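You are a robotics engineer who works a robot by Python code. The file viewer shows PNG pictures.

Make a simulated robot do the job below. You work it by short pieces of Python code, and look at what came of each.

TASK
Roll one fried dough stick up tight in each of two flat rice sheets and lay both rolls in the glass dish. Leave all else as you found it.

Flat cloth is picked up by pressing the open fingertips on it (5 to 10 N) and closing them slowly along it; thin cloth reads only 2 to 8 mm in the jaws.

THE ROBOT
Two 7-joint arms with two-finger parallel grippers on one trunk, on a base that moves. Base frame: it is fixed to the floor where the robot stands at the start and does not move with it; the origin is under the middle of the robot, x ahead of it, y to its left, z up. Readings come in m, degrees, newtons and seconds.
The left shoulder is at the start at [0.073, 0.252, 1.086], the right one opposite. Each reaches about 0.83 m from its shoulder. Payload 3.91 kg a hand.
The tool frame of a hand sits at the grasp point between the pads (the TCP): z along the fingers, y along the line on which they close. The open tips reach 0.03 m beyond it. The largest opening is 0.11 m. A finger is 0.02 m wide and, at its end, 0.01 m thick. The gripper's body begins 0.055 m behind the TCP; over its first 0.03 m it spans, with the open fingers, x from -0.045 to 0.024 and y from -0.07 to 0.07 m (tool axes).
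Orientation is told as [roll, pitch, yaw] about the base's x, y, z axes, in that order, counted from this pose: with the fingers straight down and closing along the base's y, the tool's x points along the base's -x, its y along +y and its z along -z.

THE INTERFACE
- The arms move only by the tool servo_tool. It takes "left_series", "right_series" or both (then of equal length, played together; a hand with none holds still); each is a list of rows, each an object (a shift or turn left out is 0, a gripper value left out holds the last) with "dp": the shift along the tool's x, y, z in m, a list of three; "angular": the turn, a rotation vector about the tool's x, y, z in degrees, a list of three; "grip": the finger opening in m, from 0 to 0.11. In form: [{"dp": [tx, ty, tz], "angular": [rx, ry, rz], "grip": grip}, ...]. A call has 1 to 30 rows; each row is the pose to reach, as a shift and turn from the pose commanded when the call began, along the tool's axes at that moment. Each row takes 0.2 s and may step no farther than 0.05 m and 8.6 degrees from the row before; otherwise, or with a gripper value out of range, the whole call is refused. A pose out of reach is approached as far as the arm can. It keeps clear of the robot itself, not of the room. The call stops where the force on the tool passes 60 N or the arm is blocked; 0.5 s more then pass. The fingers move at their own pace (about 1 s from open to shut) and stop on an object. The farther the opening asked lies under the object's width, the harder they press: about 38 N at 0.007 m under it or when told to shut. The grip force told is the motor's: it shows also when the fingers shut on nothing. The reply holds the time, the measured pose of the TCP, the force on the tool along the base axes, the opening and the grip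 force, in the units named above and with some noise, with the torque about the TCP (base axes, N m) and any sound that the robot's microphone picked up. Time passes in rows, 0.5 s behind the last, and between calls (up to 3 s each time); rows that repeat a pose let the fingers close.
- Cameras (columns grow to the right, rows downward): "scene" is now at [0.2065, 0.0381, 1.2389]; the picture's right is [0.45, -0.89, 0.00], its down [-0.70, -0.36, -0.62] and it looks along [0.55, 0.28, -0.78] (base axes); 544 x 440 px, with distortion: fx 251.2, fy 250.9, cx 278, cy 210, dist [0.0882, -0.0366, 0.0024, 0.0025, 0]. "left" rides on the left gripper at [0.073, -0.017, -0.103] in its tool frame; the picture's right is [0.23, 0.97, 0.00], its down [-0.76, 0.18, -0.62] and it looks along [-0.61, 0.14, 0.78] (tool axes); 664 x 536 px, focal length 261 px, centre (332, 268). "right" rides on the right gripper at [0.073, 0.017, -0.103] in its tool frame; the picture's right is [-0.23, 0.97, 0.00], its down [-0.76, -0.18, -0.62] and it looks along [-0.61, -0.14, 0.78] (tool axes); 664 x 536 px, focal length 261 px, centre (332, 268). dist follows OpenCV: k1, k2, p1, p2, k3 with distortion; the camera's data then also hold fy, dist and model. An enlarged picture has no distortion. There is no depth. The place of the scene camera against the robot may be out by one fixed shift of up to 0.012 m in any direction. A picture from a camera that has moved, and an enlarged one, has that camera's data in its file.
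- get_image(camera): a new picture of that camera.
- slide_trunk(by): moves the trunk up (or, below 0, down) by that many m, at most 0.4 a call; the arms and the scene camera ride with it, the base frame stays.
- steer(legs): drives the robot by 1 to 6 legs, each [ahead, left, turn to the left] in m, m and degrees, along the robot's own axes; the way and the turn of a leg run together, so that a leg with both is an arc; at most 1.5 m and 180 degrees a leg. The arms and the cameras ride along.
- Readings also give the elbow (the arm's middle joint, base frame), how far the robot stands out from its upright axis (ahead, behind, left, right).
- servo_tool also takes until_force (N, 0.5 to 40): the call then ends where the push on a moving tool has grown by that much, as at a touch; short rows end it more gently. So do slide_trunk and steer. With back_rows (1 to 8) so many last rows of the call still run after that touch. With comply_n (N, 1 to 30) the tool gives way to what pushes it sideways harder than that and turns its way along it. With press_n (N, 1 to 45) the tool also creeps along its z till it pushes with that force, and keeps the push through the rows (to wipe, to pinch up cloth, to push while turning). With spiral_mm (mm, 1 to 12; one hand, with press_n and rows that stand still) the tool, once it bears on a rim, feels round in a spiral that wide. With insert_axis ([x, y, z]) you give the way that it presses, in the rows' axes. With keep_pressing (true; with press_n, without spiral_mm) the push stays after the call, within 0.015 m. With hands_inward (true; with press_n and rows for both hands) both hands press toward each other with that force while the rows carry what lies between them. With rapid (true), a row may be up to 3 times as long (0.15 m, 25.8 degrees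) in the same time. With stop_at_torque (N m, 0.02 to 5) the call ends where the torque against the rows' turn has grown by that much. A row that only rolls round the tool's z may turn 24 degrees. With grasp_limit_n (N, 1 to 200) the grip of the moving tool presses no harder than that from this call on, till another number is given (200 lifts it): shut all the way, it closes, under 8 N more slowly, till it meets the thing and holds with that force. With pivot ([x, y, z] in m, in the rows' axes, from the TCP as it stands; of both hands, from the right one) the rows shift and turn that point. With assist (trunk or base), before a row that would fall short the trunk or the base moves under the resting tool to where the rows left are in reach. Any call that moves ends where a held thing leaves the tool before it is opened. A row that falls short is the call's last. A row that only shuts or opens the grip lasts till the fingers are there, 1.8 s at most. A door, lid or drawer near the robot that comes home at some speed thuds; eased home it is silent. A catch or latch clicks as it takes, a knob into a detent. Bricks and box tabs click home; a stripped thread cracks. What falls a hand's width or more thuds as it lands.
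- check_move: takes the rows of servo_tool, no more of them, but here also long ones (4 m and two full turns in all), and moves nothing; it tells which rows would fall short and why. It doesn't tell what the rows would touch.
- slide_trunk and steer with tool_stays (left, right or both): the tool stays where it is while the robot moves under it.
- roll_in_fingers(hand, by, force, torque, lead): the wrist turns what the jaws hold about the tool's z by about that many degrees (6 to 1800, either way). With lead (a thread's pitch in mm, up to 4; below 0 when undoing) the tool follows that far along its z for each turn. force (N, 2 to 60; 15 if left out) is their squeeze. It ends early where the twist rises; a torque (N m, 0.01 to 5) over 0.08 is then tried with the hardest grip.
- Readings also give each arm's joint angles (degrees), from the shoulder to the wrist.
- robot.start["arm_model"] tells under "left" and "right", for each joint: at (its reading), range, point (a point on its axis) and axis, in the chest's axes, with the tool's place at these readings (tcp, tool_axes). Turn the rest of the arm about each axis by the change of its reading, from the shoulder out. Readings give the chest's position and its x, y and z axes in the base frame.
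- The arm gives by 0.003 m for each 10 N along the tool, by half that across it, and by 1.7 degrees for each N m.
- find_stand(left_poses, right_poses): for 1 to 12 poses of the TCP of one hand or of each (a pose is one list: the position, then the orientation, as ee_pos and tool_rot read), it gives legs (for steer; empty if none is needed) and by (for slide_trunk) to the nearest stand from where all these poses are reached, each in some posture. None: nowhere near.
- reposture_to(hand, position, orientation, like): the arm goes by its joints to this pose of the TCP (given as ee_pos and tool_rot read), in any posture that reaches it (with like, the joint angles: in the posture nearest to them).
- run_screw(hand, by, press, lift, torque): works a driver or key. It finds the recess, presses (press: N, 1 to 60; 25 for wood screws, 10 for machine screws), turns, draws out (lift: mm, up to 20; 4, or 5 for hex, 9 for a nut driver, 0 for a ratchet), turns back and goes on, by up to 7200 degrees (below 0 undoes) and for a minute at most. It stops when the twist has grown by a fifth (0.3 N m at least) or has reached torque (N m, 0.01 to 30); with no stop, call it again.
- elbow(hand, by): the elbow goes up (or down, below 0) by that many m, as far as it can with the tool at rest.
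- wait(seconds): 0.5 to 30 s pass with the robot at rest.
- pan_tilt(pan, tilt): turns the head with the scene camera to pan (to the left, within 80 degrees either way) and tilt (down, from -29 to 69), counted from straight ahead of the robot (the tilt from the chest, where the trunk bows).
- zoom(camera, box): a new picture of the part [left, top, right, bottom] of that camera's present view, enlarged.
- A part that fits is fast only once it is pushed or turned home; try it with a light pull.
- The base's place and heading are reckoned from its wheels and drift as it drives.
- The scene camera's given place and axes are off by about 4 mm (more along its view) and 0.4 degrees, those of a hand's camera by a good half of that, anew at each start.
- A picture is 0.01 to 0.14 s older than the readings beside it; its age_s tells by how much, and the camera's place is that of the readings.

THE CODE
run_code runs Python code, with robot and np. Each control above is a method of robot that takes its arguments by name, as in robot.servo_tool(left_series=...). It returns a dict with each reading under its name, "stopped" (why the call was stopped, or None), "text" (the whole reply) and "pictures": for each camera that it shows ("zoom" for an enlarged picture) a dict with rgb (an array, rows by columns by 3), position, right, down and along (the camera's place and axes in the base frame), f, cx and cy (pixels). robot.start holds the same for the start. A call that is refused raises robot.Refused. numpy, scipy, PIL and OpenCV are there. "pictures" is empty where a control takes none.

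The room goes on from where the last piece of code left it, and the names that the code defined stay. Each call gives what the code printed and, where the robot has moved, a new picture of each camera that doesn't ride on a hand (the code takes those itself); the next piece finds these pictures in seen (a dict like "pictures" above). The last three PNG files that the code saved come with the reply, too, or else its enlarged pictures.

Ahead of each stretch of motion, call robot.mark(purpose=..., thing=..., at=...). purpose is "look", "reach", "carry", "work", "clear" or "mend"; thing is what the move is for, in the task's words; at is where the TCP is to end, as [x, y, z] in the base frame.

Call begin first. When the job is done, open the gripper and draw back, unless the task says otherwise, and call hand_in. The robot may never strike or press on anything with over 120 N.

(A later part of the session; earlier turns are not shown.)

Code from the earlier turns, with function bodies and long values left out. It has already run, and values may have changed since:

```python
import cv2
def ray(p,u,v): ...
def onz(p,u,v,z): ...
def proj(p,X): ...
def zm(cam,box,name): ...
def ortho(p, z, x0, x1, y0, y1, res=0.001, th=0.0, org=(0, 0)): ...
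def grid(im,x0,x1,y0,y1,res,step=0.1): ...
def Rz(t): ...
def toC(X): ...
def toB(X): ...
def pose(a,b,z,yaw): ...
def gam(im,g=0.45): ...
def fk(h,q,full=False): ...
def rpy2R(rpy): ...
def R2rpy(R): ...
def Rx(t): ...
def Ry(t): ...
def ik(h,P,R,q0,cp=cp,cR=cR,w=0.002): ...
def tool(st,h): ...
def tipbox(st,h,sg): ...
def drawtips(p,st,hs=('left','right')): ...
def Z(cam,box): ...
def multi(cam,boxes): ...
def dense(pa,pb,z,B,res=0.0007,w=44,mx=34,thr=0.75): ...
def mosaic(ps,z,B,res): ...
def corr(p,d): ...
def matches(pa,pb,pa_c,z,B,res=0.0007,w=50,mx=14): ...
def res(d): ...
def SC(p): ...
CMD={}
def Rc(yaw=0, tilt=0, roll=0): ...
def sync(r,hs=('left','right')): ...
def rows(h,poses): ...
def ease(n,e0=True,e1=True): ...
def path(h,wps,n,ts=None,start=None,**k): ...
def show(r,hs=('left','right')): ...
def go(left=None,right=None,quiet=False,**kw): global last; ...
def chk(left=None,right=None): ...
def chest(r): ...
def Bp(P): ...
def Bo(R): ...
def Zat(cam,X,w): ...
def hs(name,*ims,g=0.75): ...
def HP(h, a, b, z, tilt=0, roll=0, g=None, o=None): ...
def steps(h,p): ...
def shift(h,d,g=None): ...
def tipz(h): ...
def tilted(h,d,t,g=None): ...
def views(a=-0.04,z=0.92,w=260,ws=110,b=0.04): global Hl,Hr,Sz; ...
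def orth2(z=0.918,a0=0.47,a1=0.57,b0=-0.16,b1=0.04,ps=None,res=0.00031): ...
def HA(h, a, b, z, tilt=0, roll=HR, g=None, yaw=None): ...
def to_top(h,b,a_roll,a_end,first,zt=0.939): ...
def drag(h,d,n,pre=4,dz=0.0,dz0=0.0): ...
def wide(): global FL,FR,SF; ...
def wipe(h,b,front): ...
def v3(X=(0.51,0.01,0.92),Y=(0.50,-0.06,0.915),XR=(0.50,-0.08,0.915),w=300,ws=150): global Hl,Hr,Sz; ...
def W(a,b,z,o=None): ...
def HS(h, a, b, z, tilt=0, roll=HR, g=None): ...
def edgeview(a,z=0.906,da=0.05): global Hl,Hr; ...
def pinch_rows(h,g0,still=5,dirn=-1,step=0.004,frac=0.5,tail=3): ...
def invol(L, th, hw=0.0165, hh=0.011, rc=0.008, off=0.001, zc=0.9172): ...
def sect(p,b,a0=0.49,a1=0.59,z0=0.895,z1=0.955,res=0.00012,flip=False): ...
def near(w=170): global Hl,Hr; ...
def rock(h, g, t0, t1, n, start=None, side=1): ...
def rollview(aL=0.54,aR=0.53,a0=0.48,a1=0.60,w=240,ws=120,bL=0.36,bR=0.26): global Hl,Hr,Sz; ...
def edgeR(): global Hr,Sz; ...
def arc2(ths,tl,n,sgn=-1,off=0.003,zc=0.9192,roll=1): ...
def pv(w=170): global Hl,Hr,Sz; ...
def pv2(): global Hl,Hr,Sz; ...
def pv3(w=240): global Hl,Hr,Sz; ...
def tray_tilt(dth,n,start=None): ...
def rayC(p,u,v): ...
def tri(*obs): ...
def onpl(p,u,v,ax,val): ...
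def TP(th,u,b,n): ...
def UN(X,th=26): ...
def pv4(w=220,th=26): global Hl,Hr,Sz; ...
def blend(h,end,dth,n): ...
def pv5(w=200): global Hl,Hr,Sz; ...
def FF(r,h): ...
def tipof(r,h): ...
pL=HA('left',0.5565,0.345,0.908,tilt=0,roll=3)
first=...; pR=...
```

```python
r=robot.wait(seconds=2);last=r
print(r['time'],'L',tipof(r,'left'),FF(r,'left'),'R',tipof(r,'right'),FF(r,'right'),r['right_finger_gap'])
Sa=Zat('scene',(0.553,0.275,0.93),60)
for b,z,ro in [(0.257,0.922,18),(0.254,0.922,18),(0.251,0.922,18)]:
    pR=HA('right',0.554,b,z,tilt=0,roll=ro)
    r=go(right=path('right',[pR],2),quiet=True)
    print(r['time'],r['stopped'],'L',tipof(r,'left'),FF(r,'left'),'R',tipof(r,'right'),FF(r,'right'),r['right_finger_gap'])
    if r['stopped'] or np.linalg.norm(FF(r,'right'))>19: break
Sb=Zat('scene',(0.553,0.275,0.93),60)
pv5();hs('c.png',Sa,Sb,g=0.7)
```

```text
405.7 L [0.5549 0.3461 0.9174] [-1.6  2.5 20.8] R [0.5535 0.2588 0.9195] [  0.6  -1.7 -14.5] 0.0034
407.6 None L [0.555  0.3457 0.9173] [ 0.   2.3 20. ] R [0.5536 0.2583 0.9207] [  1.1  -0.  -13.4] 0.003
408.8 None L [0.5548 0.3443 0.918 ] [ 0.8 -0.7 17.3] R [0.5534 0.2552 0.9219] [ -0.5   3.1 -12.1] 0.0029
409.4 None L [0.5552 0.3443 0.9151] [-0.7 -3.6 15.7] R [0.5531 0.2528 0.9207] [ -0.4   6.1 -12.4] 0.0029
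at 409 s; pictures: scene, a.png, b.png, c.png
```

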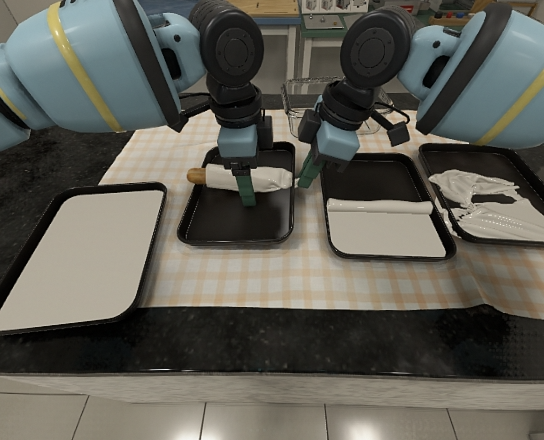

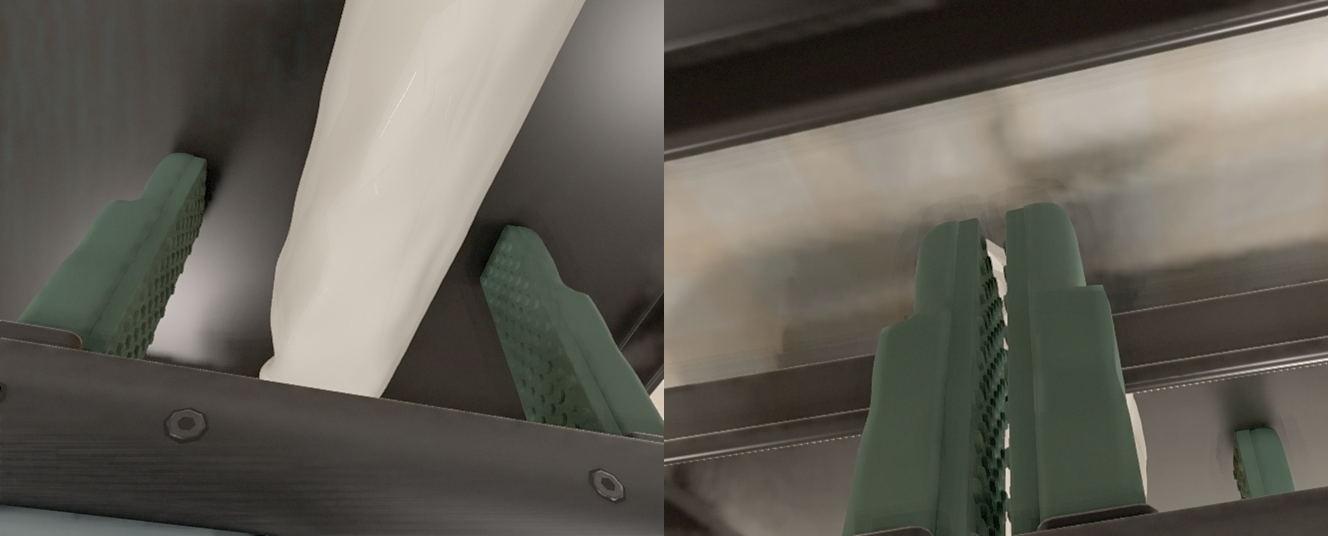

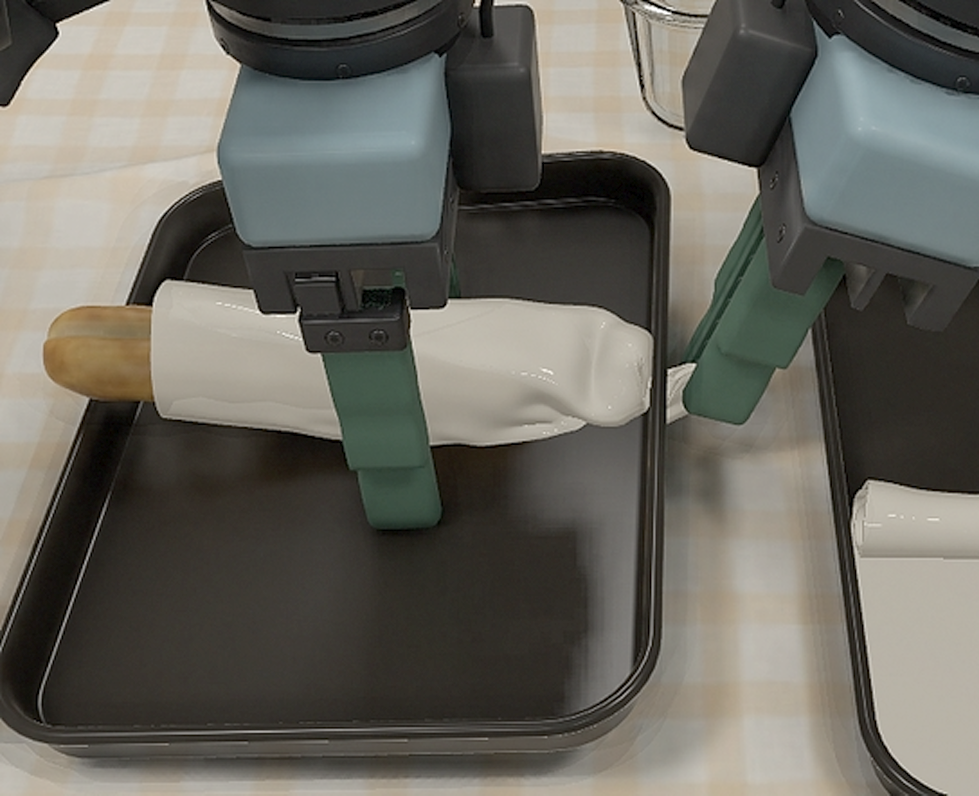

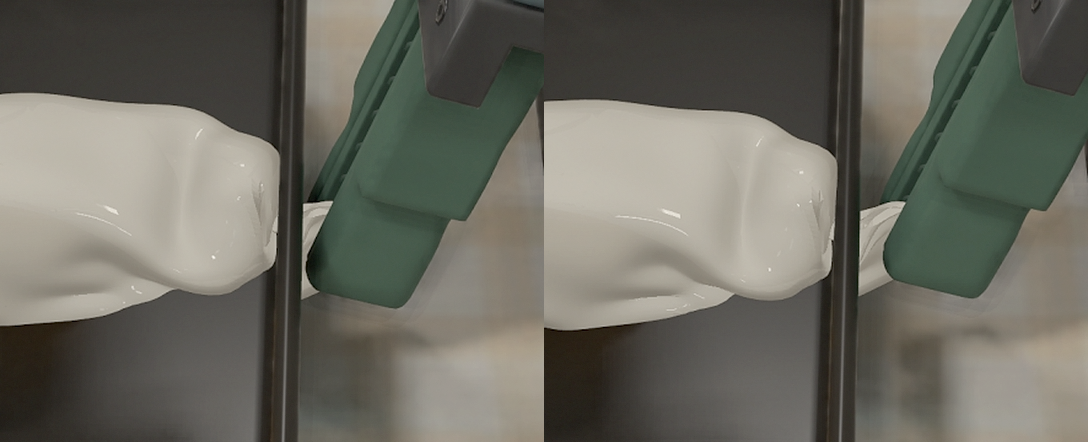

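```python
def creep(seq,lim=19,n=2):
    for b,z,ro in seq:
        pR=HA('right',0.554,b,z,tilt=0,roll=ro)
        r=go(right=path('right',[pR],n),quiet=True)
        print(r['time'],r['stopped'],'L',tipof(r,'left'),FF(r,'left'),'R',tipof(r,'right'),FF(r,'right'),r['right_finger_gap'])
        if r['stopped'] or np.linalg.norm(FF(r,'right'))>lim or r['right_finger_gap']<0.0012: break
    return r
robot.mark(purpose='mend',thing='rice sheet caught under the tray',at=Bp(HA('right',0.554,0.242,0.926,tilt=0,roll=18)[0]))
Sa=Sb
r=creep([(0.248,0.9225,18),(0.245,0.924,18),(0.242,0.926,18)])
Sb=Zat('scene',(0.553,0.275,0.93),60)
pv5();hs('c.png',Sa,Sb,g=0.7)
```

```text
410.2 None L [0.555  0.3442 0.915 ] [-1.6 -5.2 14.8] R [0.552  0.25   0.9239] [  0.3   6.3 -11.5] 0.0026
410.8 None L [0.5549 0.344  0.915 ] [-1.6 -5.  16. ] R [0.5537 0.2476 0.9242] [  1.2   7.4 -10.5] 0.0031
411.9 None L [0.5569 0.3427 0.914 ] [-0.2 -5.6 14.6] R [0.5523 0.2439 0.9248] [ -1.1   6.5 -10.4] 0.0031
at 416 s; pictures: scene, a.png, b.png, c.png
```

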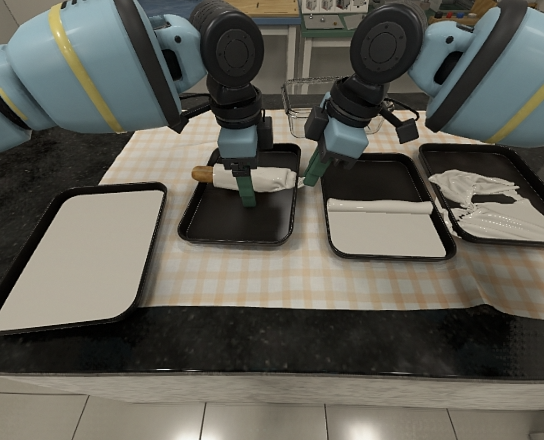

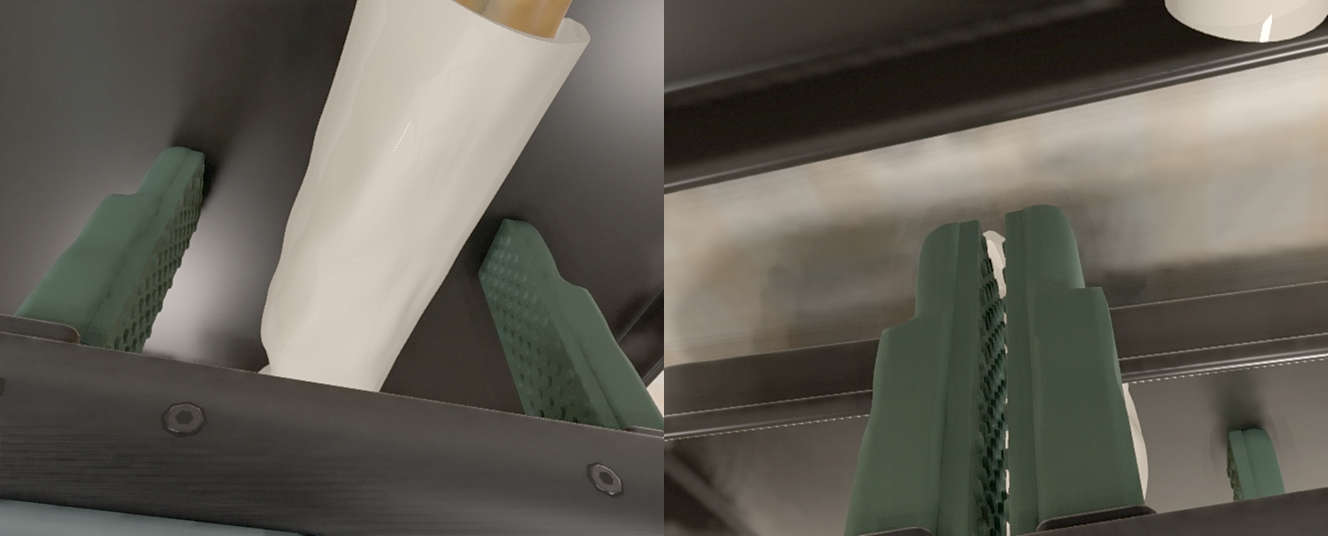

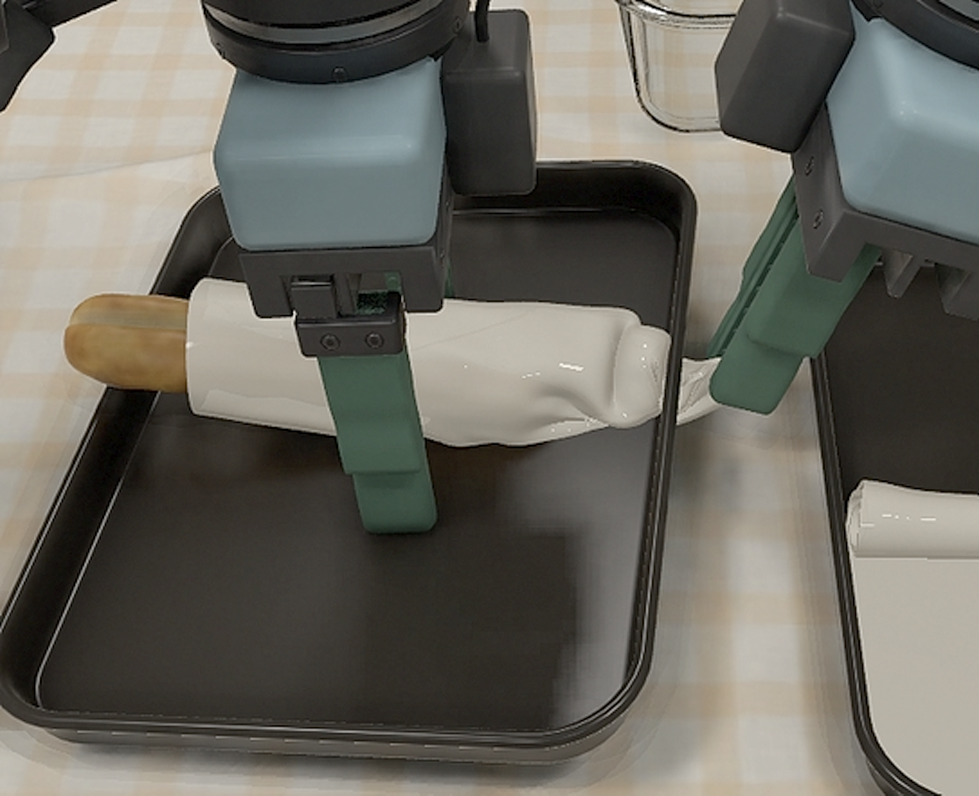

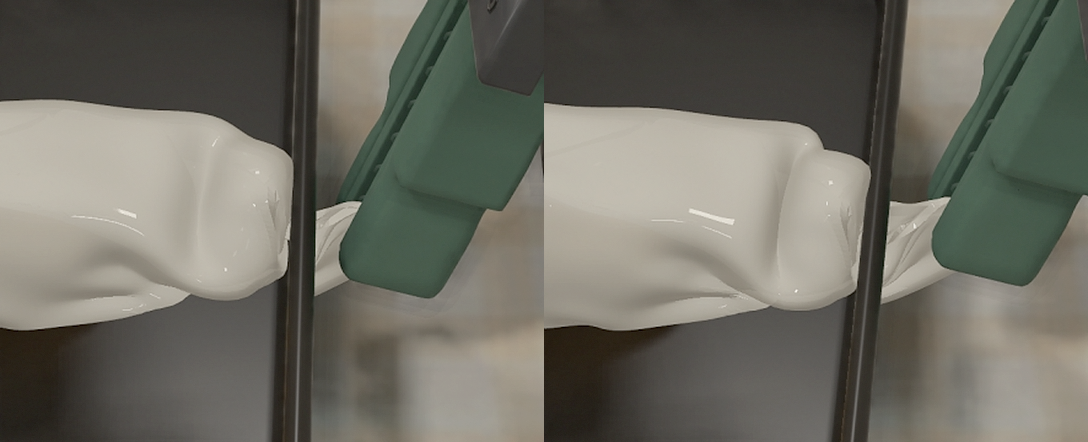

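```python
robot.mark(purpose='mend',thing='rice sheet caught under the tray',at=Bp(HA('right',0.554,0.242,0.938,tilt=0,roll=18)[0]))
Sa=Sb
r=creep([(0.2425,0.930,18),(0.243,0.934,18),(0.243,0.938,18)],lim=18)
Sb=Zat('scene',(0.553,0.275,0.93),60)
pv5();hs('c.png',Sa,Sb,g=0.7)
```

```text
417.5 None L [0.5551 0.3434 0.9137] [-1.4 -3.2 15.2] R [0.555  0.2434 0.9286] [  1.3   3.5 -10.6] 0.0027
418.5 None L [0.5552 0.3438 0.914 ] [-1.4 -3.2 15.4] R [0.5527 0.2444 0.9312] [  2.2   3.2 -12.2] 0.003
419.8 None L [0.5559 0.3432 0.915 ] [-2.1 -3.6 18. ] R [0.5528 0.2452 0.9359] [  1.1   3.  -12.6] 0.003
at 422 s; pictures: scene, a.png, b.png, c.png
```

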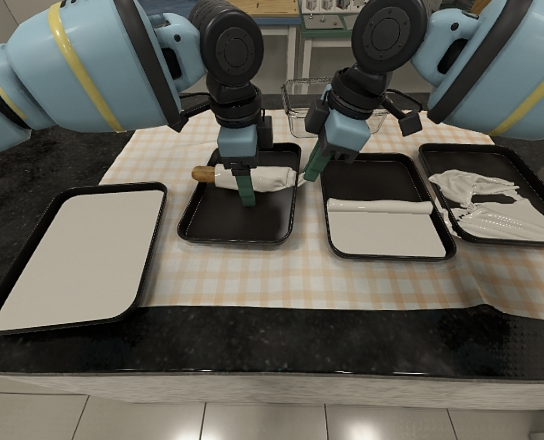

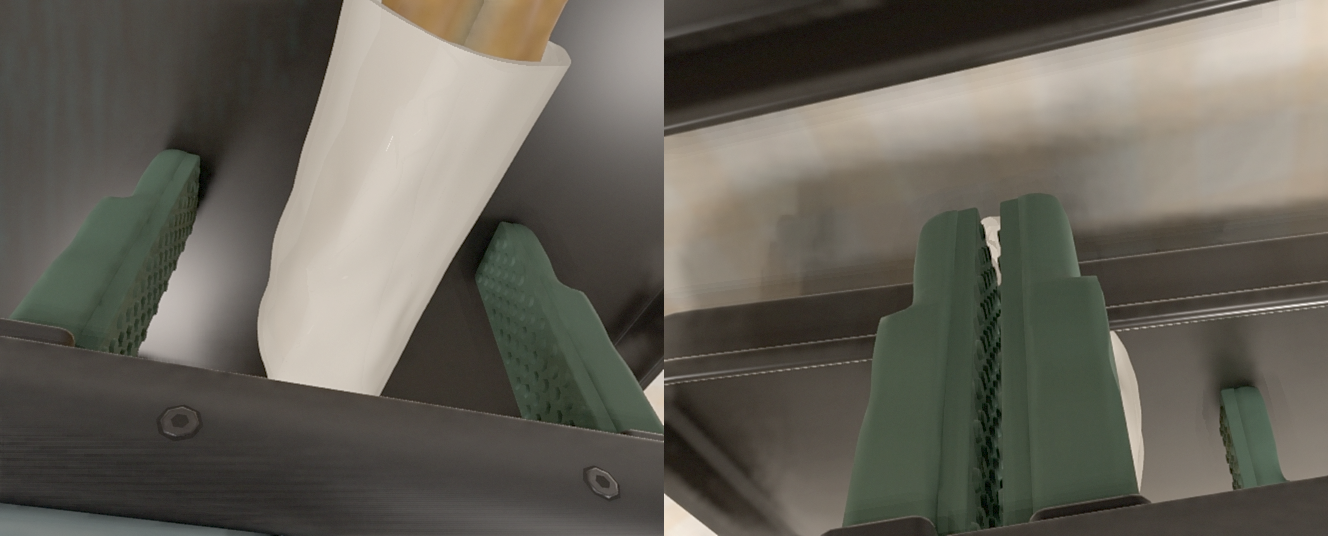

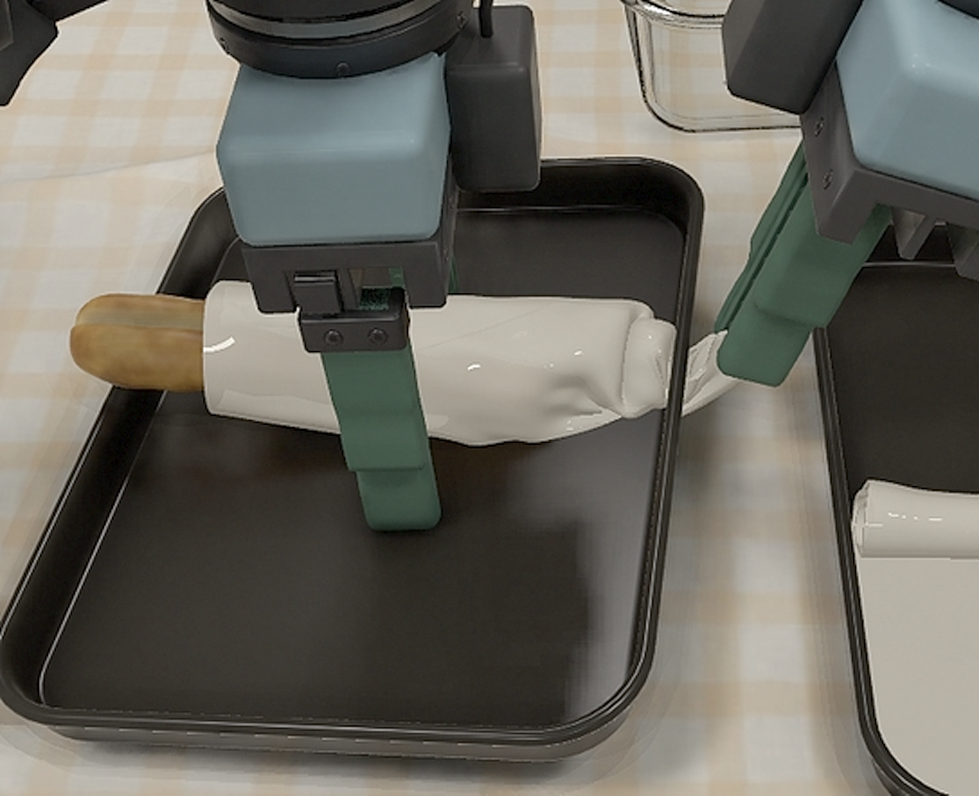

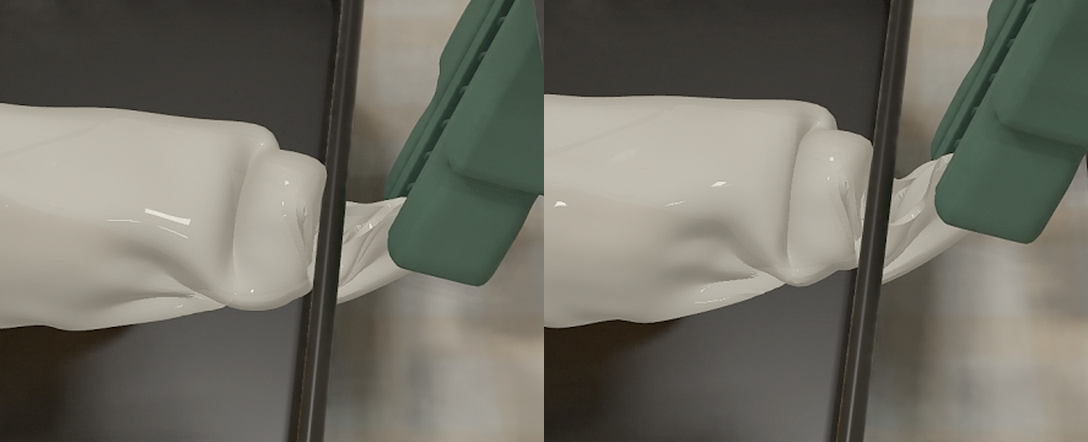

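```python
robot.mark(purpose='mend',thing='rice sheet caught under the tray',at=Bp(HA('right',0.554,0.239,0.950,tilt=0,roll=18)[0]))
Sa=Sb
r=creep([(0.242,0.942,18),(0.2405,0.946,18),(0.239,0.950,18)],lim=18)
Sb=Zat('scene',(0.553,0.275,0.935),60)
pv5();hs('c.png',Sa,Sb,g=0.7)
```

```text
422.4 None L [0.5559 0.3433 0.9147] [-1.3 -2.4 16.7] R [0.5521 0.2436 0.9419] [  0.8   3.2 -11.3] 0.0019
423.3 None L [0.5559 0.3432 0.9149] [-1.7 -4.4 17.6] R [0.5522 0.2419 0.9455] [  0.4   4.9 -12.1] 0.0019
423.9 None L [0.5559 0.343  0.9152] [-1.6 -3.5 18.6] R [0.5523 0.2404 0.9478] [  0.4   4.8 -12.3] 0.0021
at 426 s; pictures: scene, a.png, b.png, c.png
```

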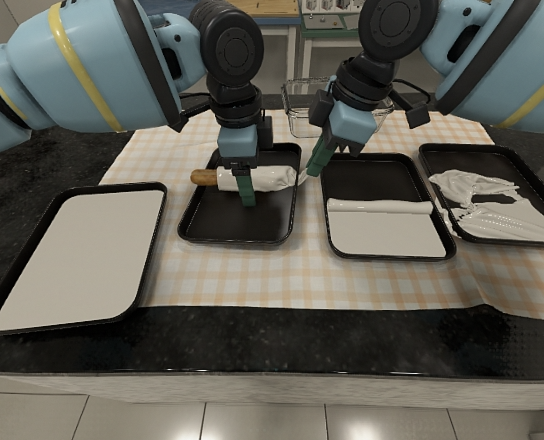

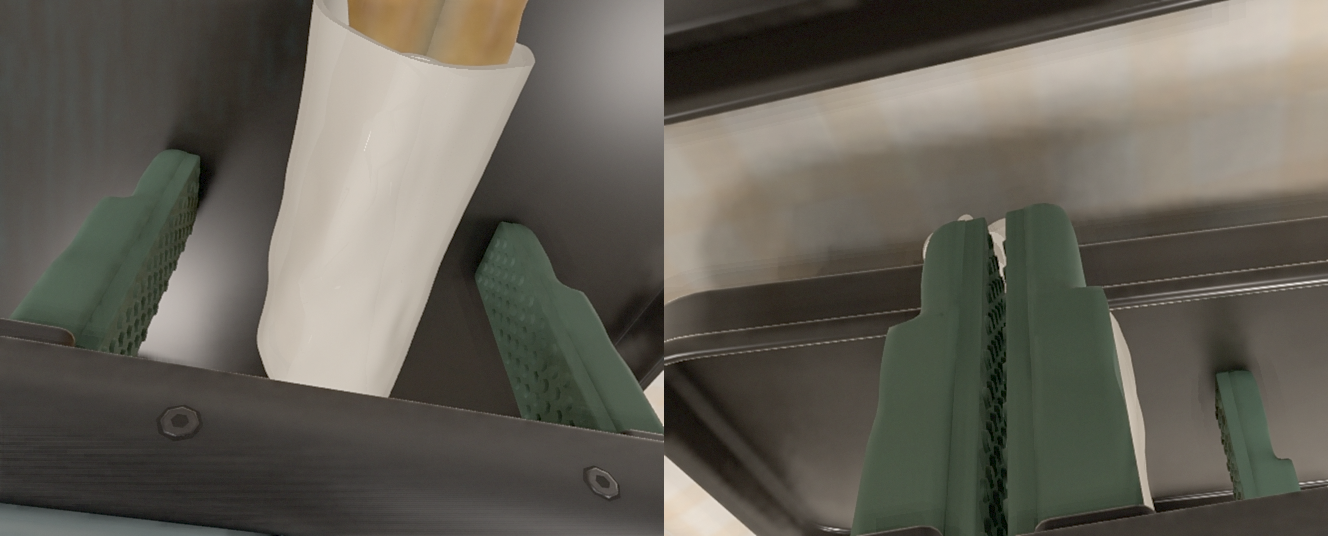

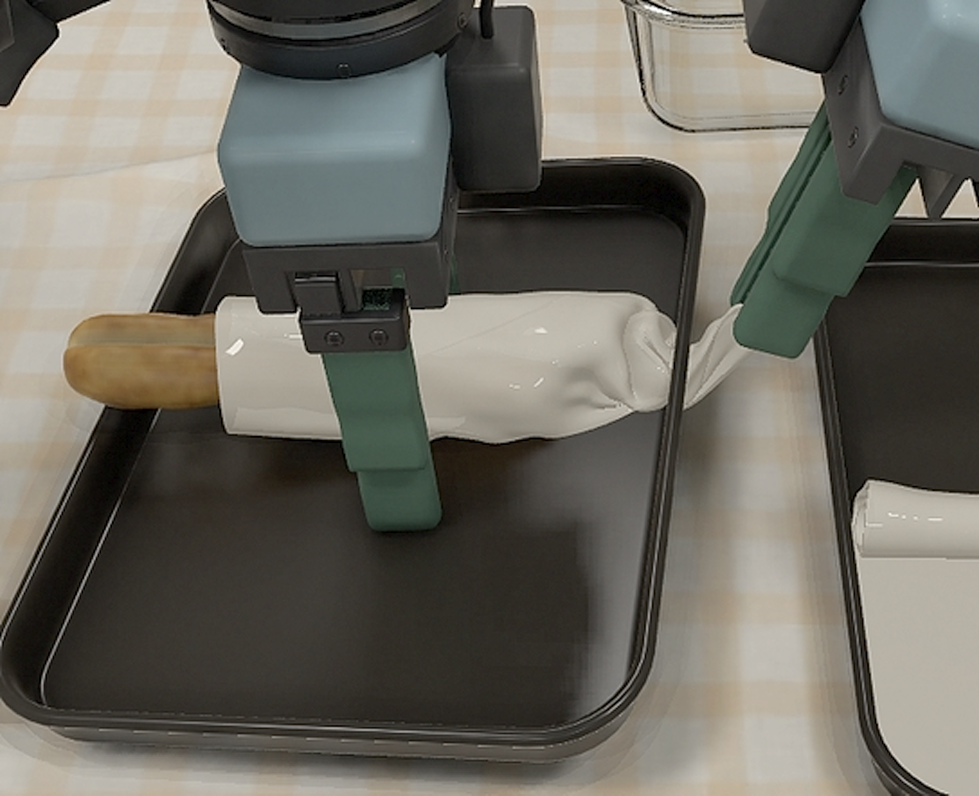

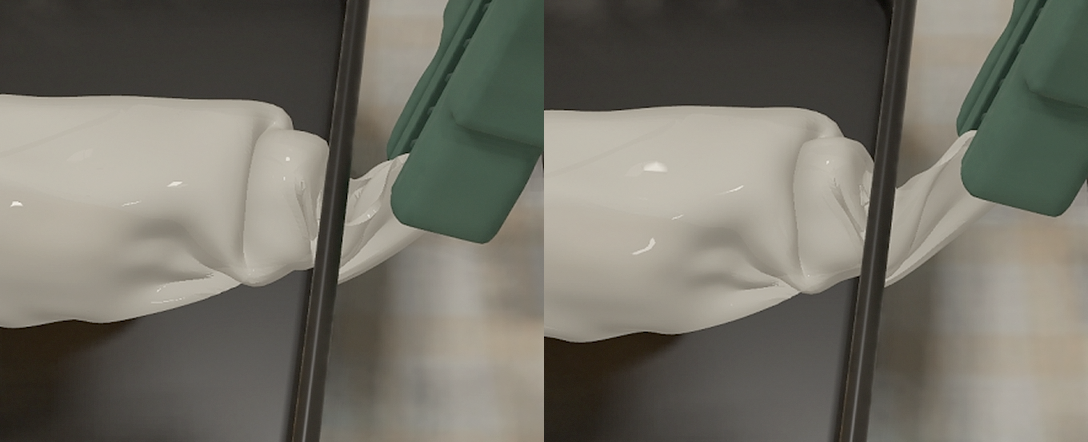

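```python
pR=HA('right',0.554,0.244,0.926,tilt=0,roll=18)
pL=HA('left',0.5565,0.346,0.9105,tilt=0,roll=3)
robot.mark(purpose='mend',thing='rice sheet caught under the tray',at=Bp(pR[0]))
r=go(left=path('left',[pL],7),right=path('right',[pR],7))
```

```text
t 427.2 stopped: None ["left joints allow a turn about the tool's z of: [140.0, -200.0]", "right joints allow a turn about the tool's z of: [200.0, -140.0]", 'stops so far: 1, the hardest at 82 N']
  left P [0.5563 0.3485 0.9382] tip [0.5564 0.3472 0.9082] z [ 0.0022 -0.042  -0.9991] F [-0.2 -1.7  0.4] T [0.02 0.03 0.  ] gap 0.0818 0.2 q [124.  16. -89.  81.  94. -90. -26.]
  right P [0.5538 0.2346 0.9571] tip [0.5541 0.2437 0.9285] z [ 0.0097  0.3039 -0.9527] F [ 0.2  0.2 -0.6] T [0.   0.03 0.03] gap 0.0021 21.4 q [120.  28. -81.  89.  98. -83. -28.]
at 427 s; pictures: scene
```

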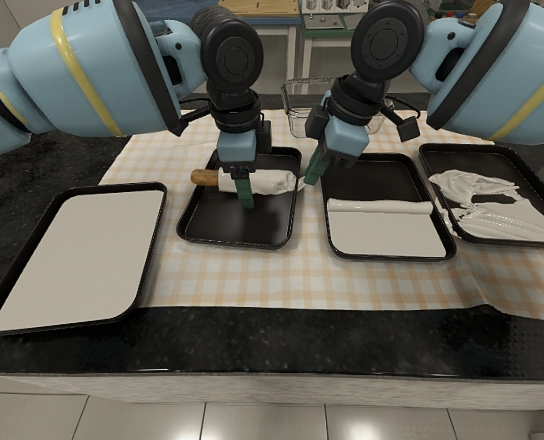

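```python
sync(last)
P,R,_=CMD['right']
pR=HA('right',0.554,0.252,0.950,tilt=0,roll=16,g=0.05)
Rr=[(P,R,0.008),(P,R,0.016)]+path('right',[pR],6,start=(P,R,0.016))
robot.mark(purpose='mend',thing='rice sheet caught under the tray',at=Bp(pR[0]))
r=go(right=Rr)
Hr=Zat('right',(0.553,0.268,0.915),150);Hl=Zat('left',(0.555,0.33,0.92),330);hs('a.png',Hl,Hr,g=0.6)
Sz=Zat('scene',(0.55,0.32,0.925),170);hs('b.png',cv2.resize(Sz['rgb'],None,fx=1.8,fy=1.8,interpolation=cv2.INTER_CUBIC),g=0.7)
Sb=Zat('scene',(0.553,0.275,0.92),70)
orth2(z=0.918,a0=0.51,a1=0.60,b0=0.23,b1=0.34,ps=(Hr,Sb),res=0.0002)
```

```text
t 430.0 stopped: None ["right joints allow a turn about the tool's z of: [200.0, -140.0]", 'stops so far: 1, the hardest at 82 N']
  right P [0.5508 0.2443 0.9773] tip [0.5511 0.2527 0.9485] z [ 0.0095  0.2788 -0.9603] F [-0.3 -0.7  0.1] T [ 0.01  0.02 -0.01] gap 0.0496 0.1 q [122.  26. -80.  88.  98. -86. -26.]
at 430 s; pictures: scene, a.png, b.png, o.png
```

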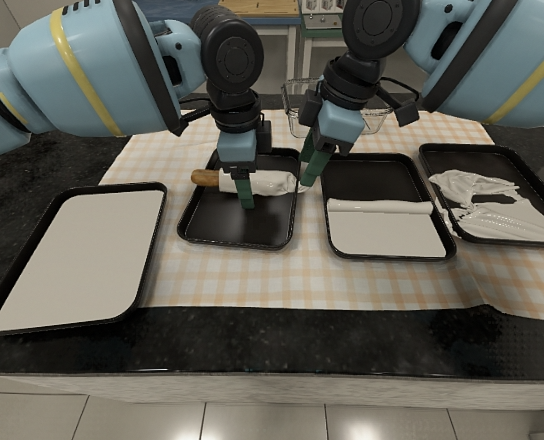

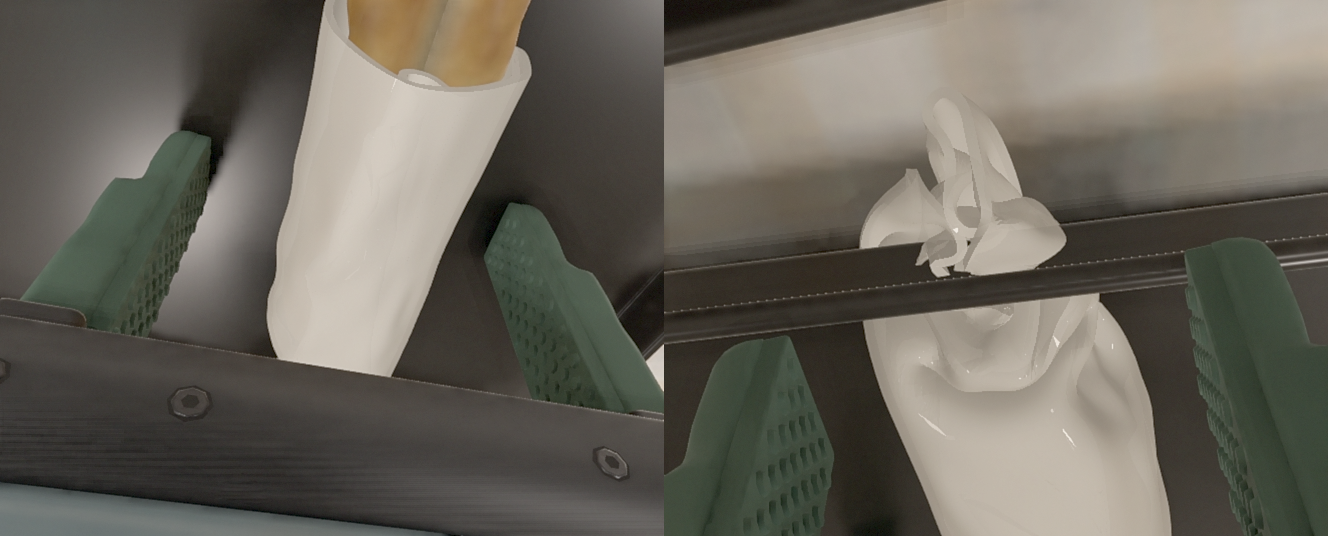

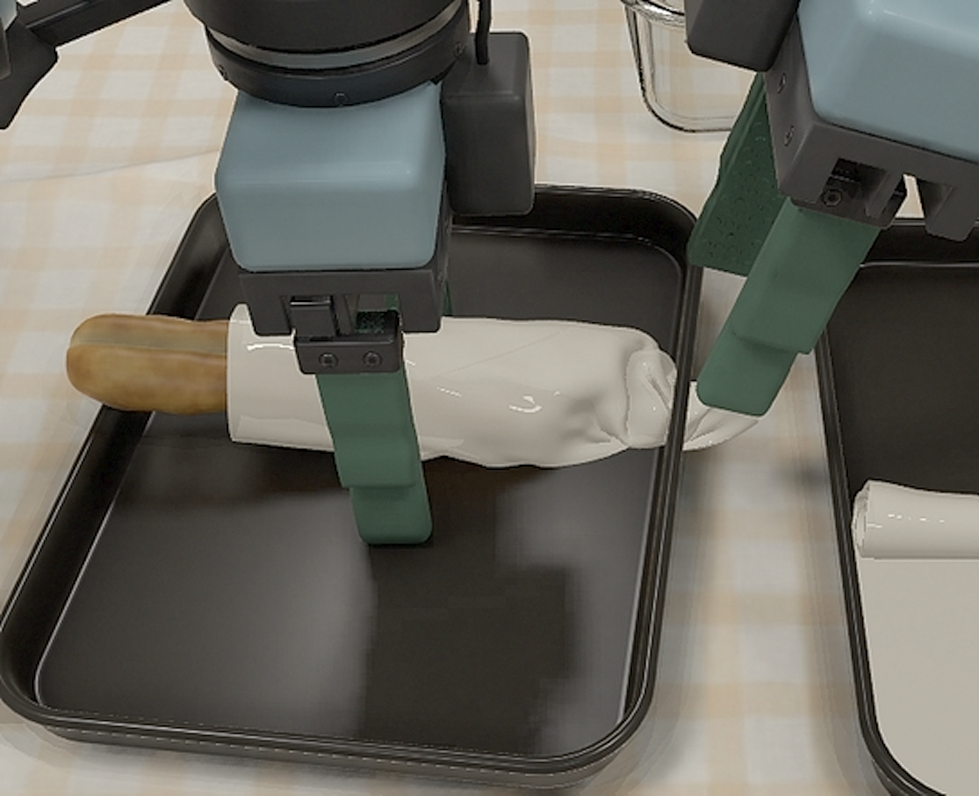

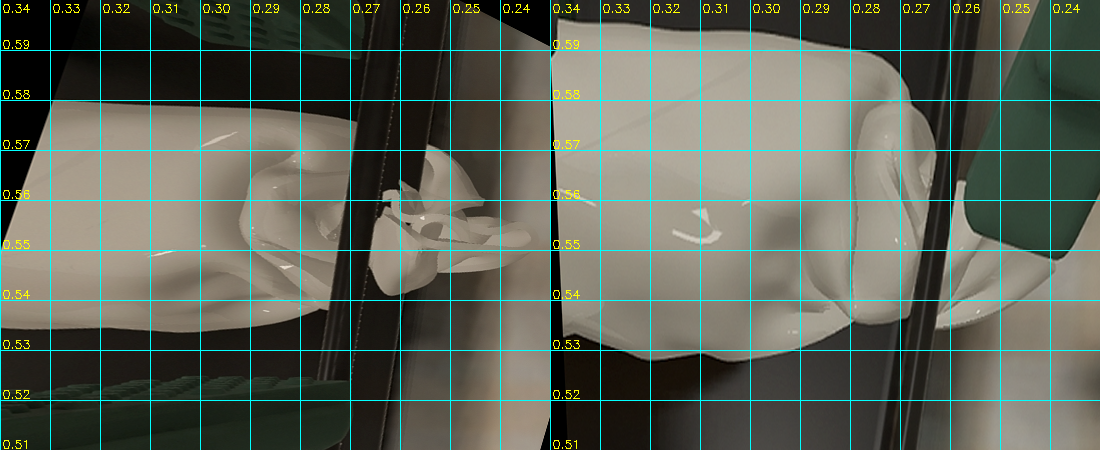

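```python
pL=HA('left',0.5565,0.349,0.9088,tilt=0,roll=10,yaw=-3)
p1=HA('right',0.556,0.274,0.944,tilt=0,roll=14,g=0.056,yaw=-5)
p2=HA('right',0.556,0.2805,0.9175,tilt=0,roll=14,g=0.056,yaw=-5)
L=path('left',[pL],6);L+= [L[-1]]*4
Rr=path('right',[p1,p2],10)
print(steps('right',Rr));chk(left=L,right=Rr)
robot.mark(purpose='mend',thing='rice sheet caught under the tray',at=Bp(p2[0]))
r=go(left=L,right=Rr,until_force=5);pv5()
```

```text
(np.float64(0.007682246118517006), np.float64(1.4486961325152745))
every row is in reach
t 432.8 stopped: None ["left joints allow a turn about the tool's z of: [140.0, -200.0]", "right joints allow a turn about the tool's z of: [190.0, -150.0]", 'stops so far: 1, the hardest at 82 N']
  left P [0.5554 0.3541 0.9402] tip [0.5553 0.3488 0.9107] z [-0.0046 -0.1754 -0.9845] F [-0.2  0.8  0. ] T [ 0.01 -0.02  0.01] gap 0.0818 0.1 q [122.  20. -86.  83.  96. -86. -30.]
  right P [0.555  0.2722 0.9456] tip [0.5556 0.2796 0.9165] z [ 0.0186  0.248  -0.9686] F [-0.3 -0.1 -0.3] T [ 0.    0.   -0.04] gap 0.056 0.1 q [120.  21. -83.  86.  94. -84. -21.]
at 433 s; pictures: scene, a.png, b.png
```

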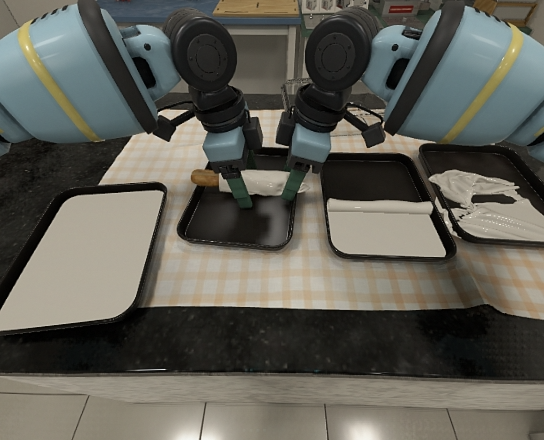

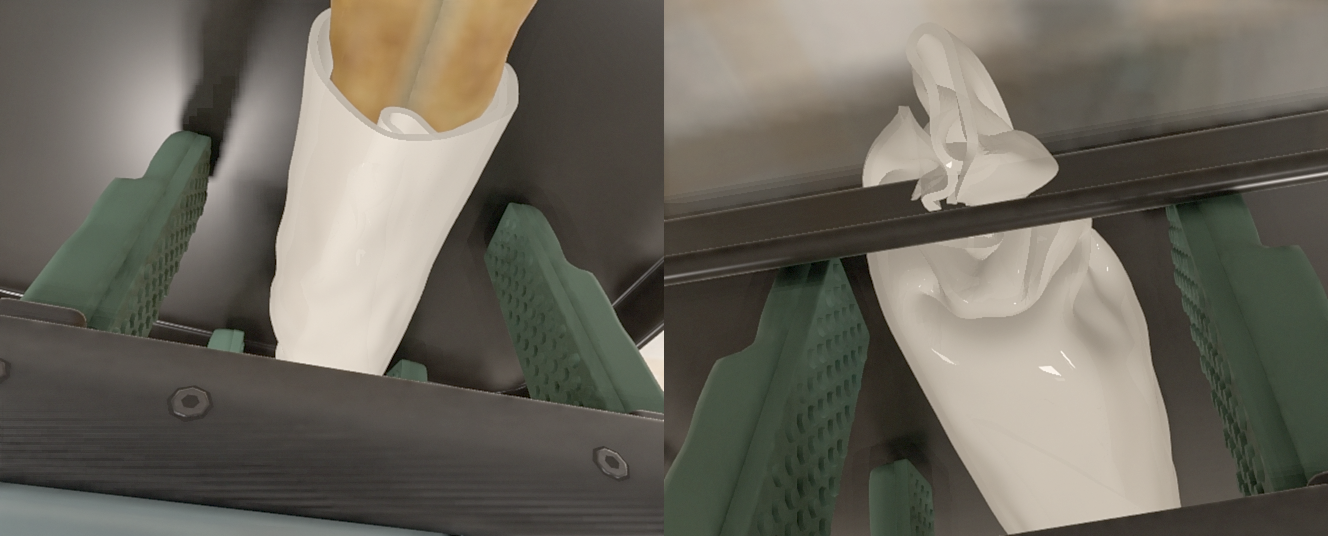

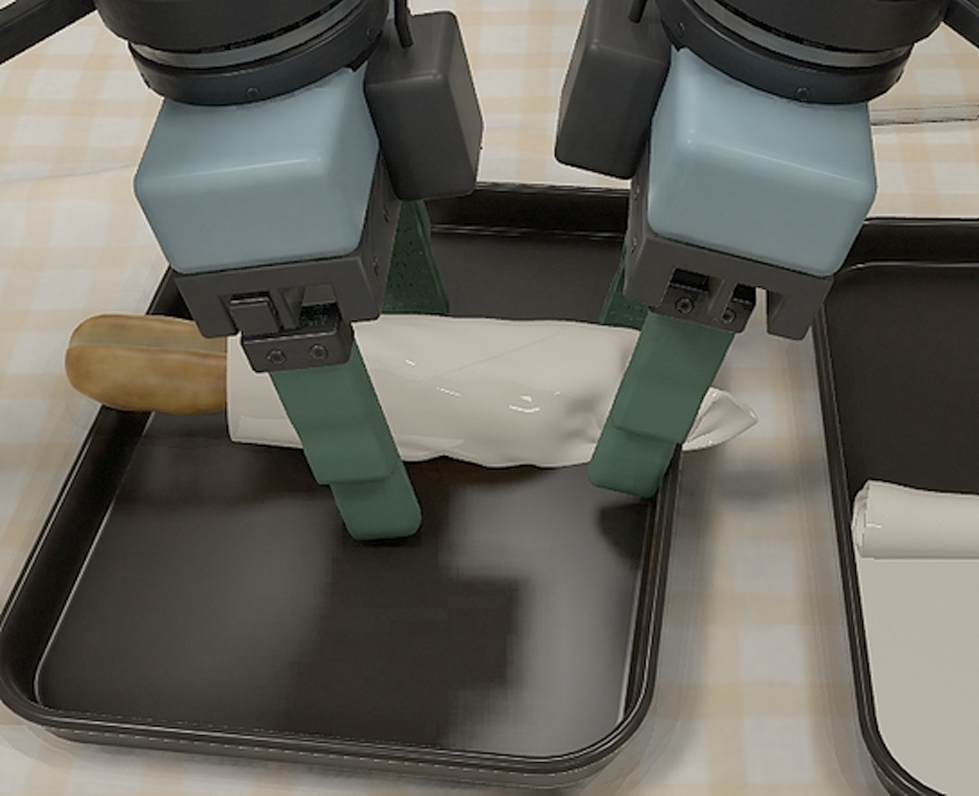

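```python
p=HA('right',0.559,0.2800,0.9155,tilt=0,roll=14,yaw=-5)
rws=[(p[0],p[1],g) for g in (0.048,0.038,0.028,0.018,0.009,0.0,0.0)]
r=go(right=rws,grasp_limit_n=25);show(r,('left',));pv5()
```

```text
t 435.3 stopped: None ["right joints allow a turn about the tool's z of: [190.0, -150.0]", 'stops so far: 1, the hardest at 82 N']
  right P [0.558  0.2726 0.9432] tip [0.5586 0.2799 0.9141] z [ 0.0199  0.2428 -0.9699] F [-0.1  0.   0.7] T [-0.04  0.01  0.01] gap 0.0136 22.3 q [120.  21. -83.  85.  94. -84. -22.]
t 435.3 stopped: None ["right joints allow a turn about the tool's z of: [190.0, -150.0]", 'stops so far: 1, the hardest at 82 N']
  left P [0.5554 0.3541 0.9403] tip [0.5553 0.3488 0.9108] z [-0.0046 -0.1754 -0.9845] F [-0.4  0.   0.1] T [ 0.01 -0.01  0.  ] gap 0.0818 0.2 q [122.  20. -86.  83.  96. -86. -30.]
at 436 s; pictures: scene, a.png, b.png
```

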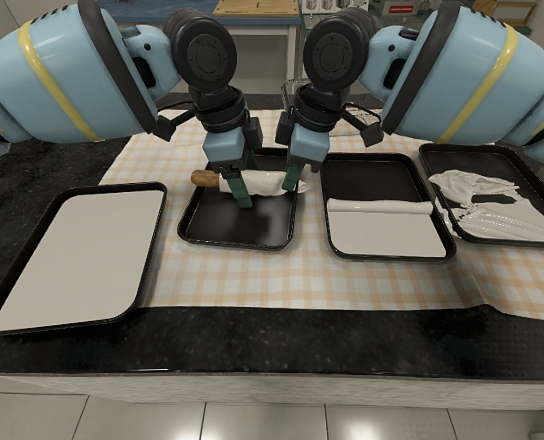

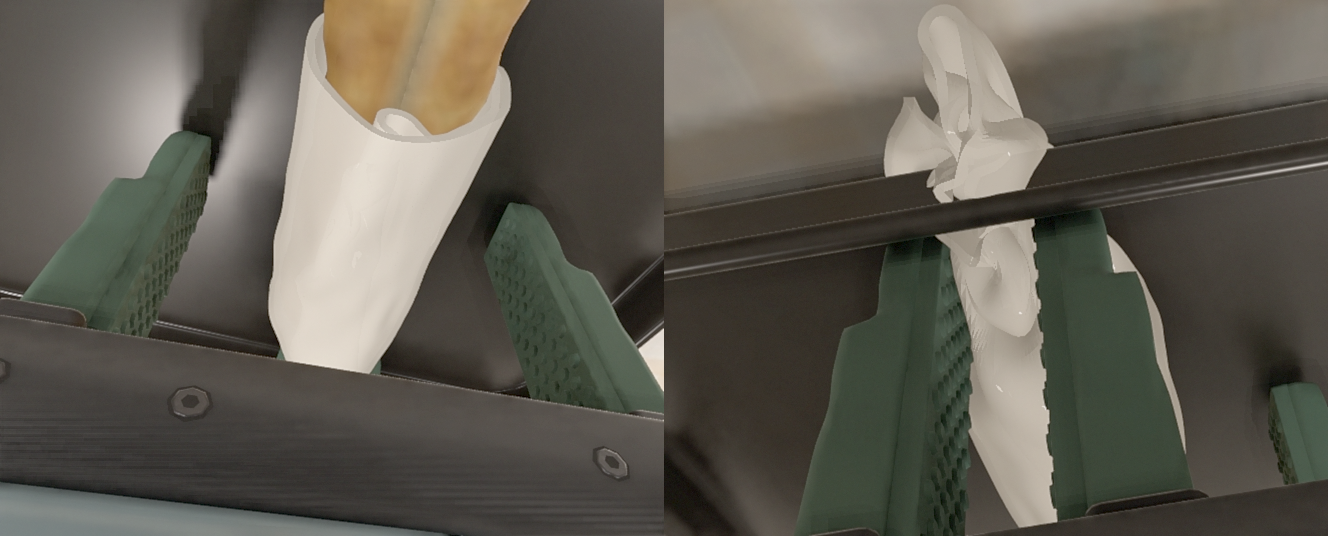

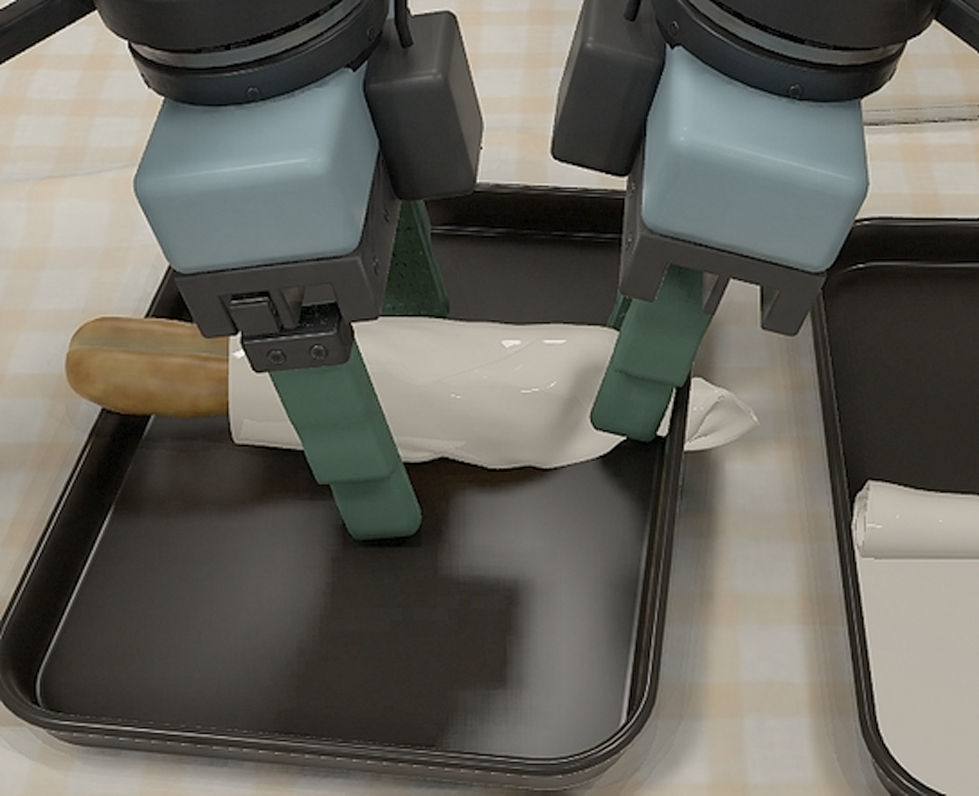

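```python
def creep(seq,lim=19,n=2,a=0.559,yaw=-5):
    for b,z,ro in seq:
        pR=HA('right',a,b,z,tilt=0,roll=ro,yaw=yaw)
        r=go(right=path('right',[pR],n),quiet=True)
        print(r['time'],r['stopped'],'L',tipof(r,'left'),FF(r,'left'),'R',tipof(r,'right'),FF(r,'right'),r['right_finger_gap'])
        if r['stopped'] or np.linalg.norm(FF(r,'right'))>lim or r['right_finger_gap']<0.0012: break
    return r
robot.mark(purpose='mend',thing='rice sheet caught under the tray',at=Bp(HA('right',0.559,0.275,0.936,tilt=0,roll=14)[0]))
r=creep([(0.279,0.921,14),(0.278,0.926,14),(0.277,0.931,14),(0.275,0.936,14)],lim=14)
pv5()
```

```text
436.6 None L [0.5553 0.3488 0.9111] [-0.  -0.4 -0.5] R [0.5582 0.2792 0.9182] [ 0.3  0.3 -2. ] 0.0135
437.8 None L [0.5563 0.3488 0.912 ] [ 1.3 -0.1  2.8] R [0.5586 0.2781 0.9239] [-0.7  0.8 -3. ] 0.0134
438.7 None L [0.5558 0.3475 0.9124] [-0.3 -2.2  4.5] R [0.5582 0.2777 0.929 ] [-0.5  2.6 -4.4] 0.0134
439.7 None L [0.557  0.3482 0.9142] [ 0.6 -2.7  8.8] R [0.5583 0.2765 0.9327] [-1.8  2.6 -7.1] 0.0133
at 440 s; pictures: scene, a.png, b.png
```

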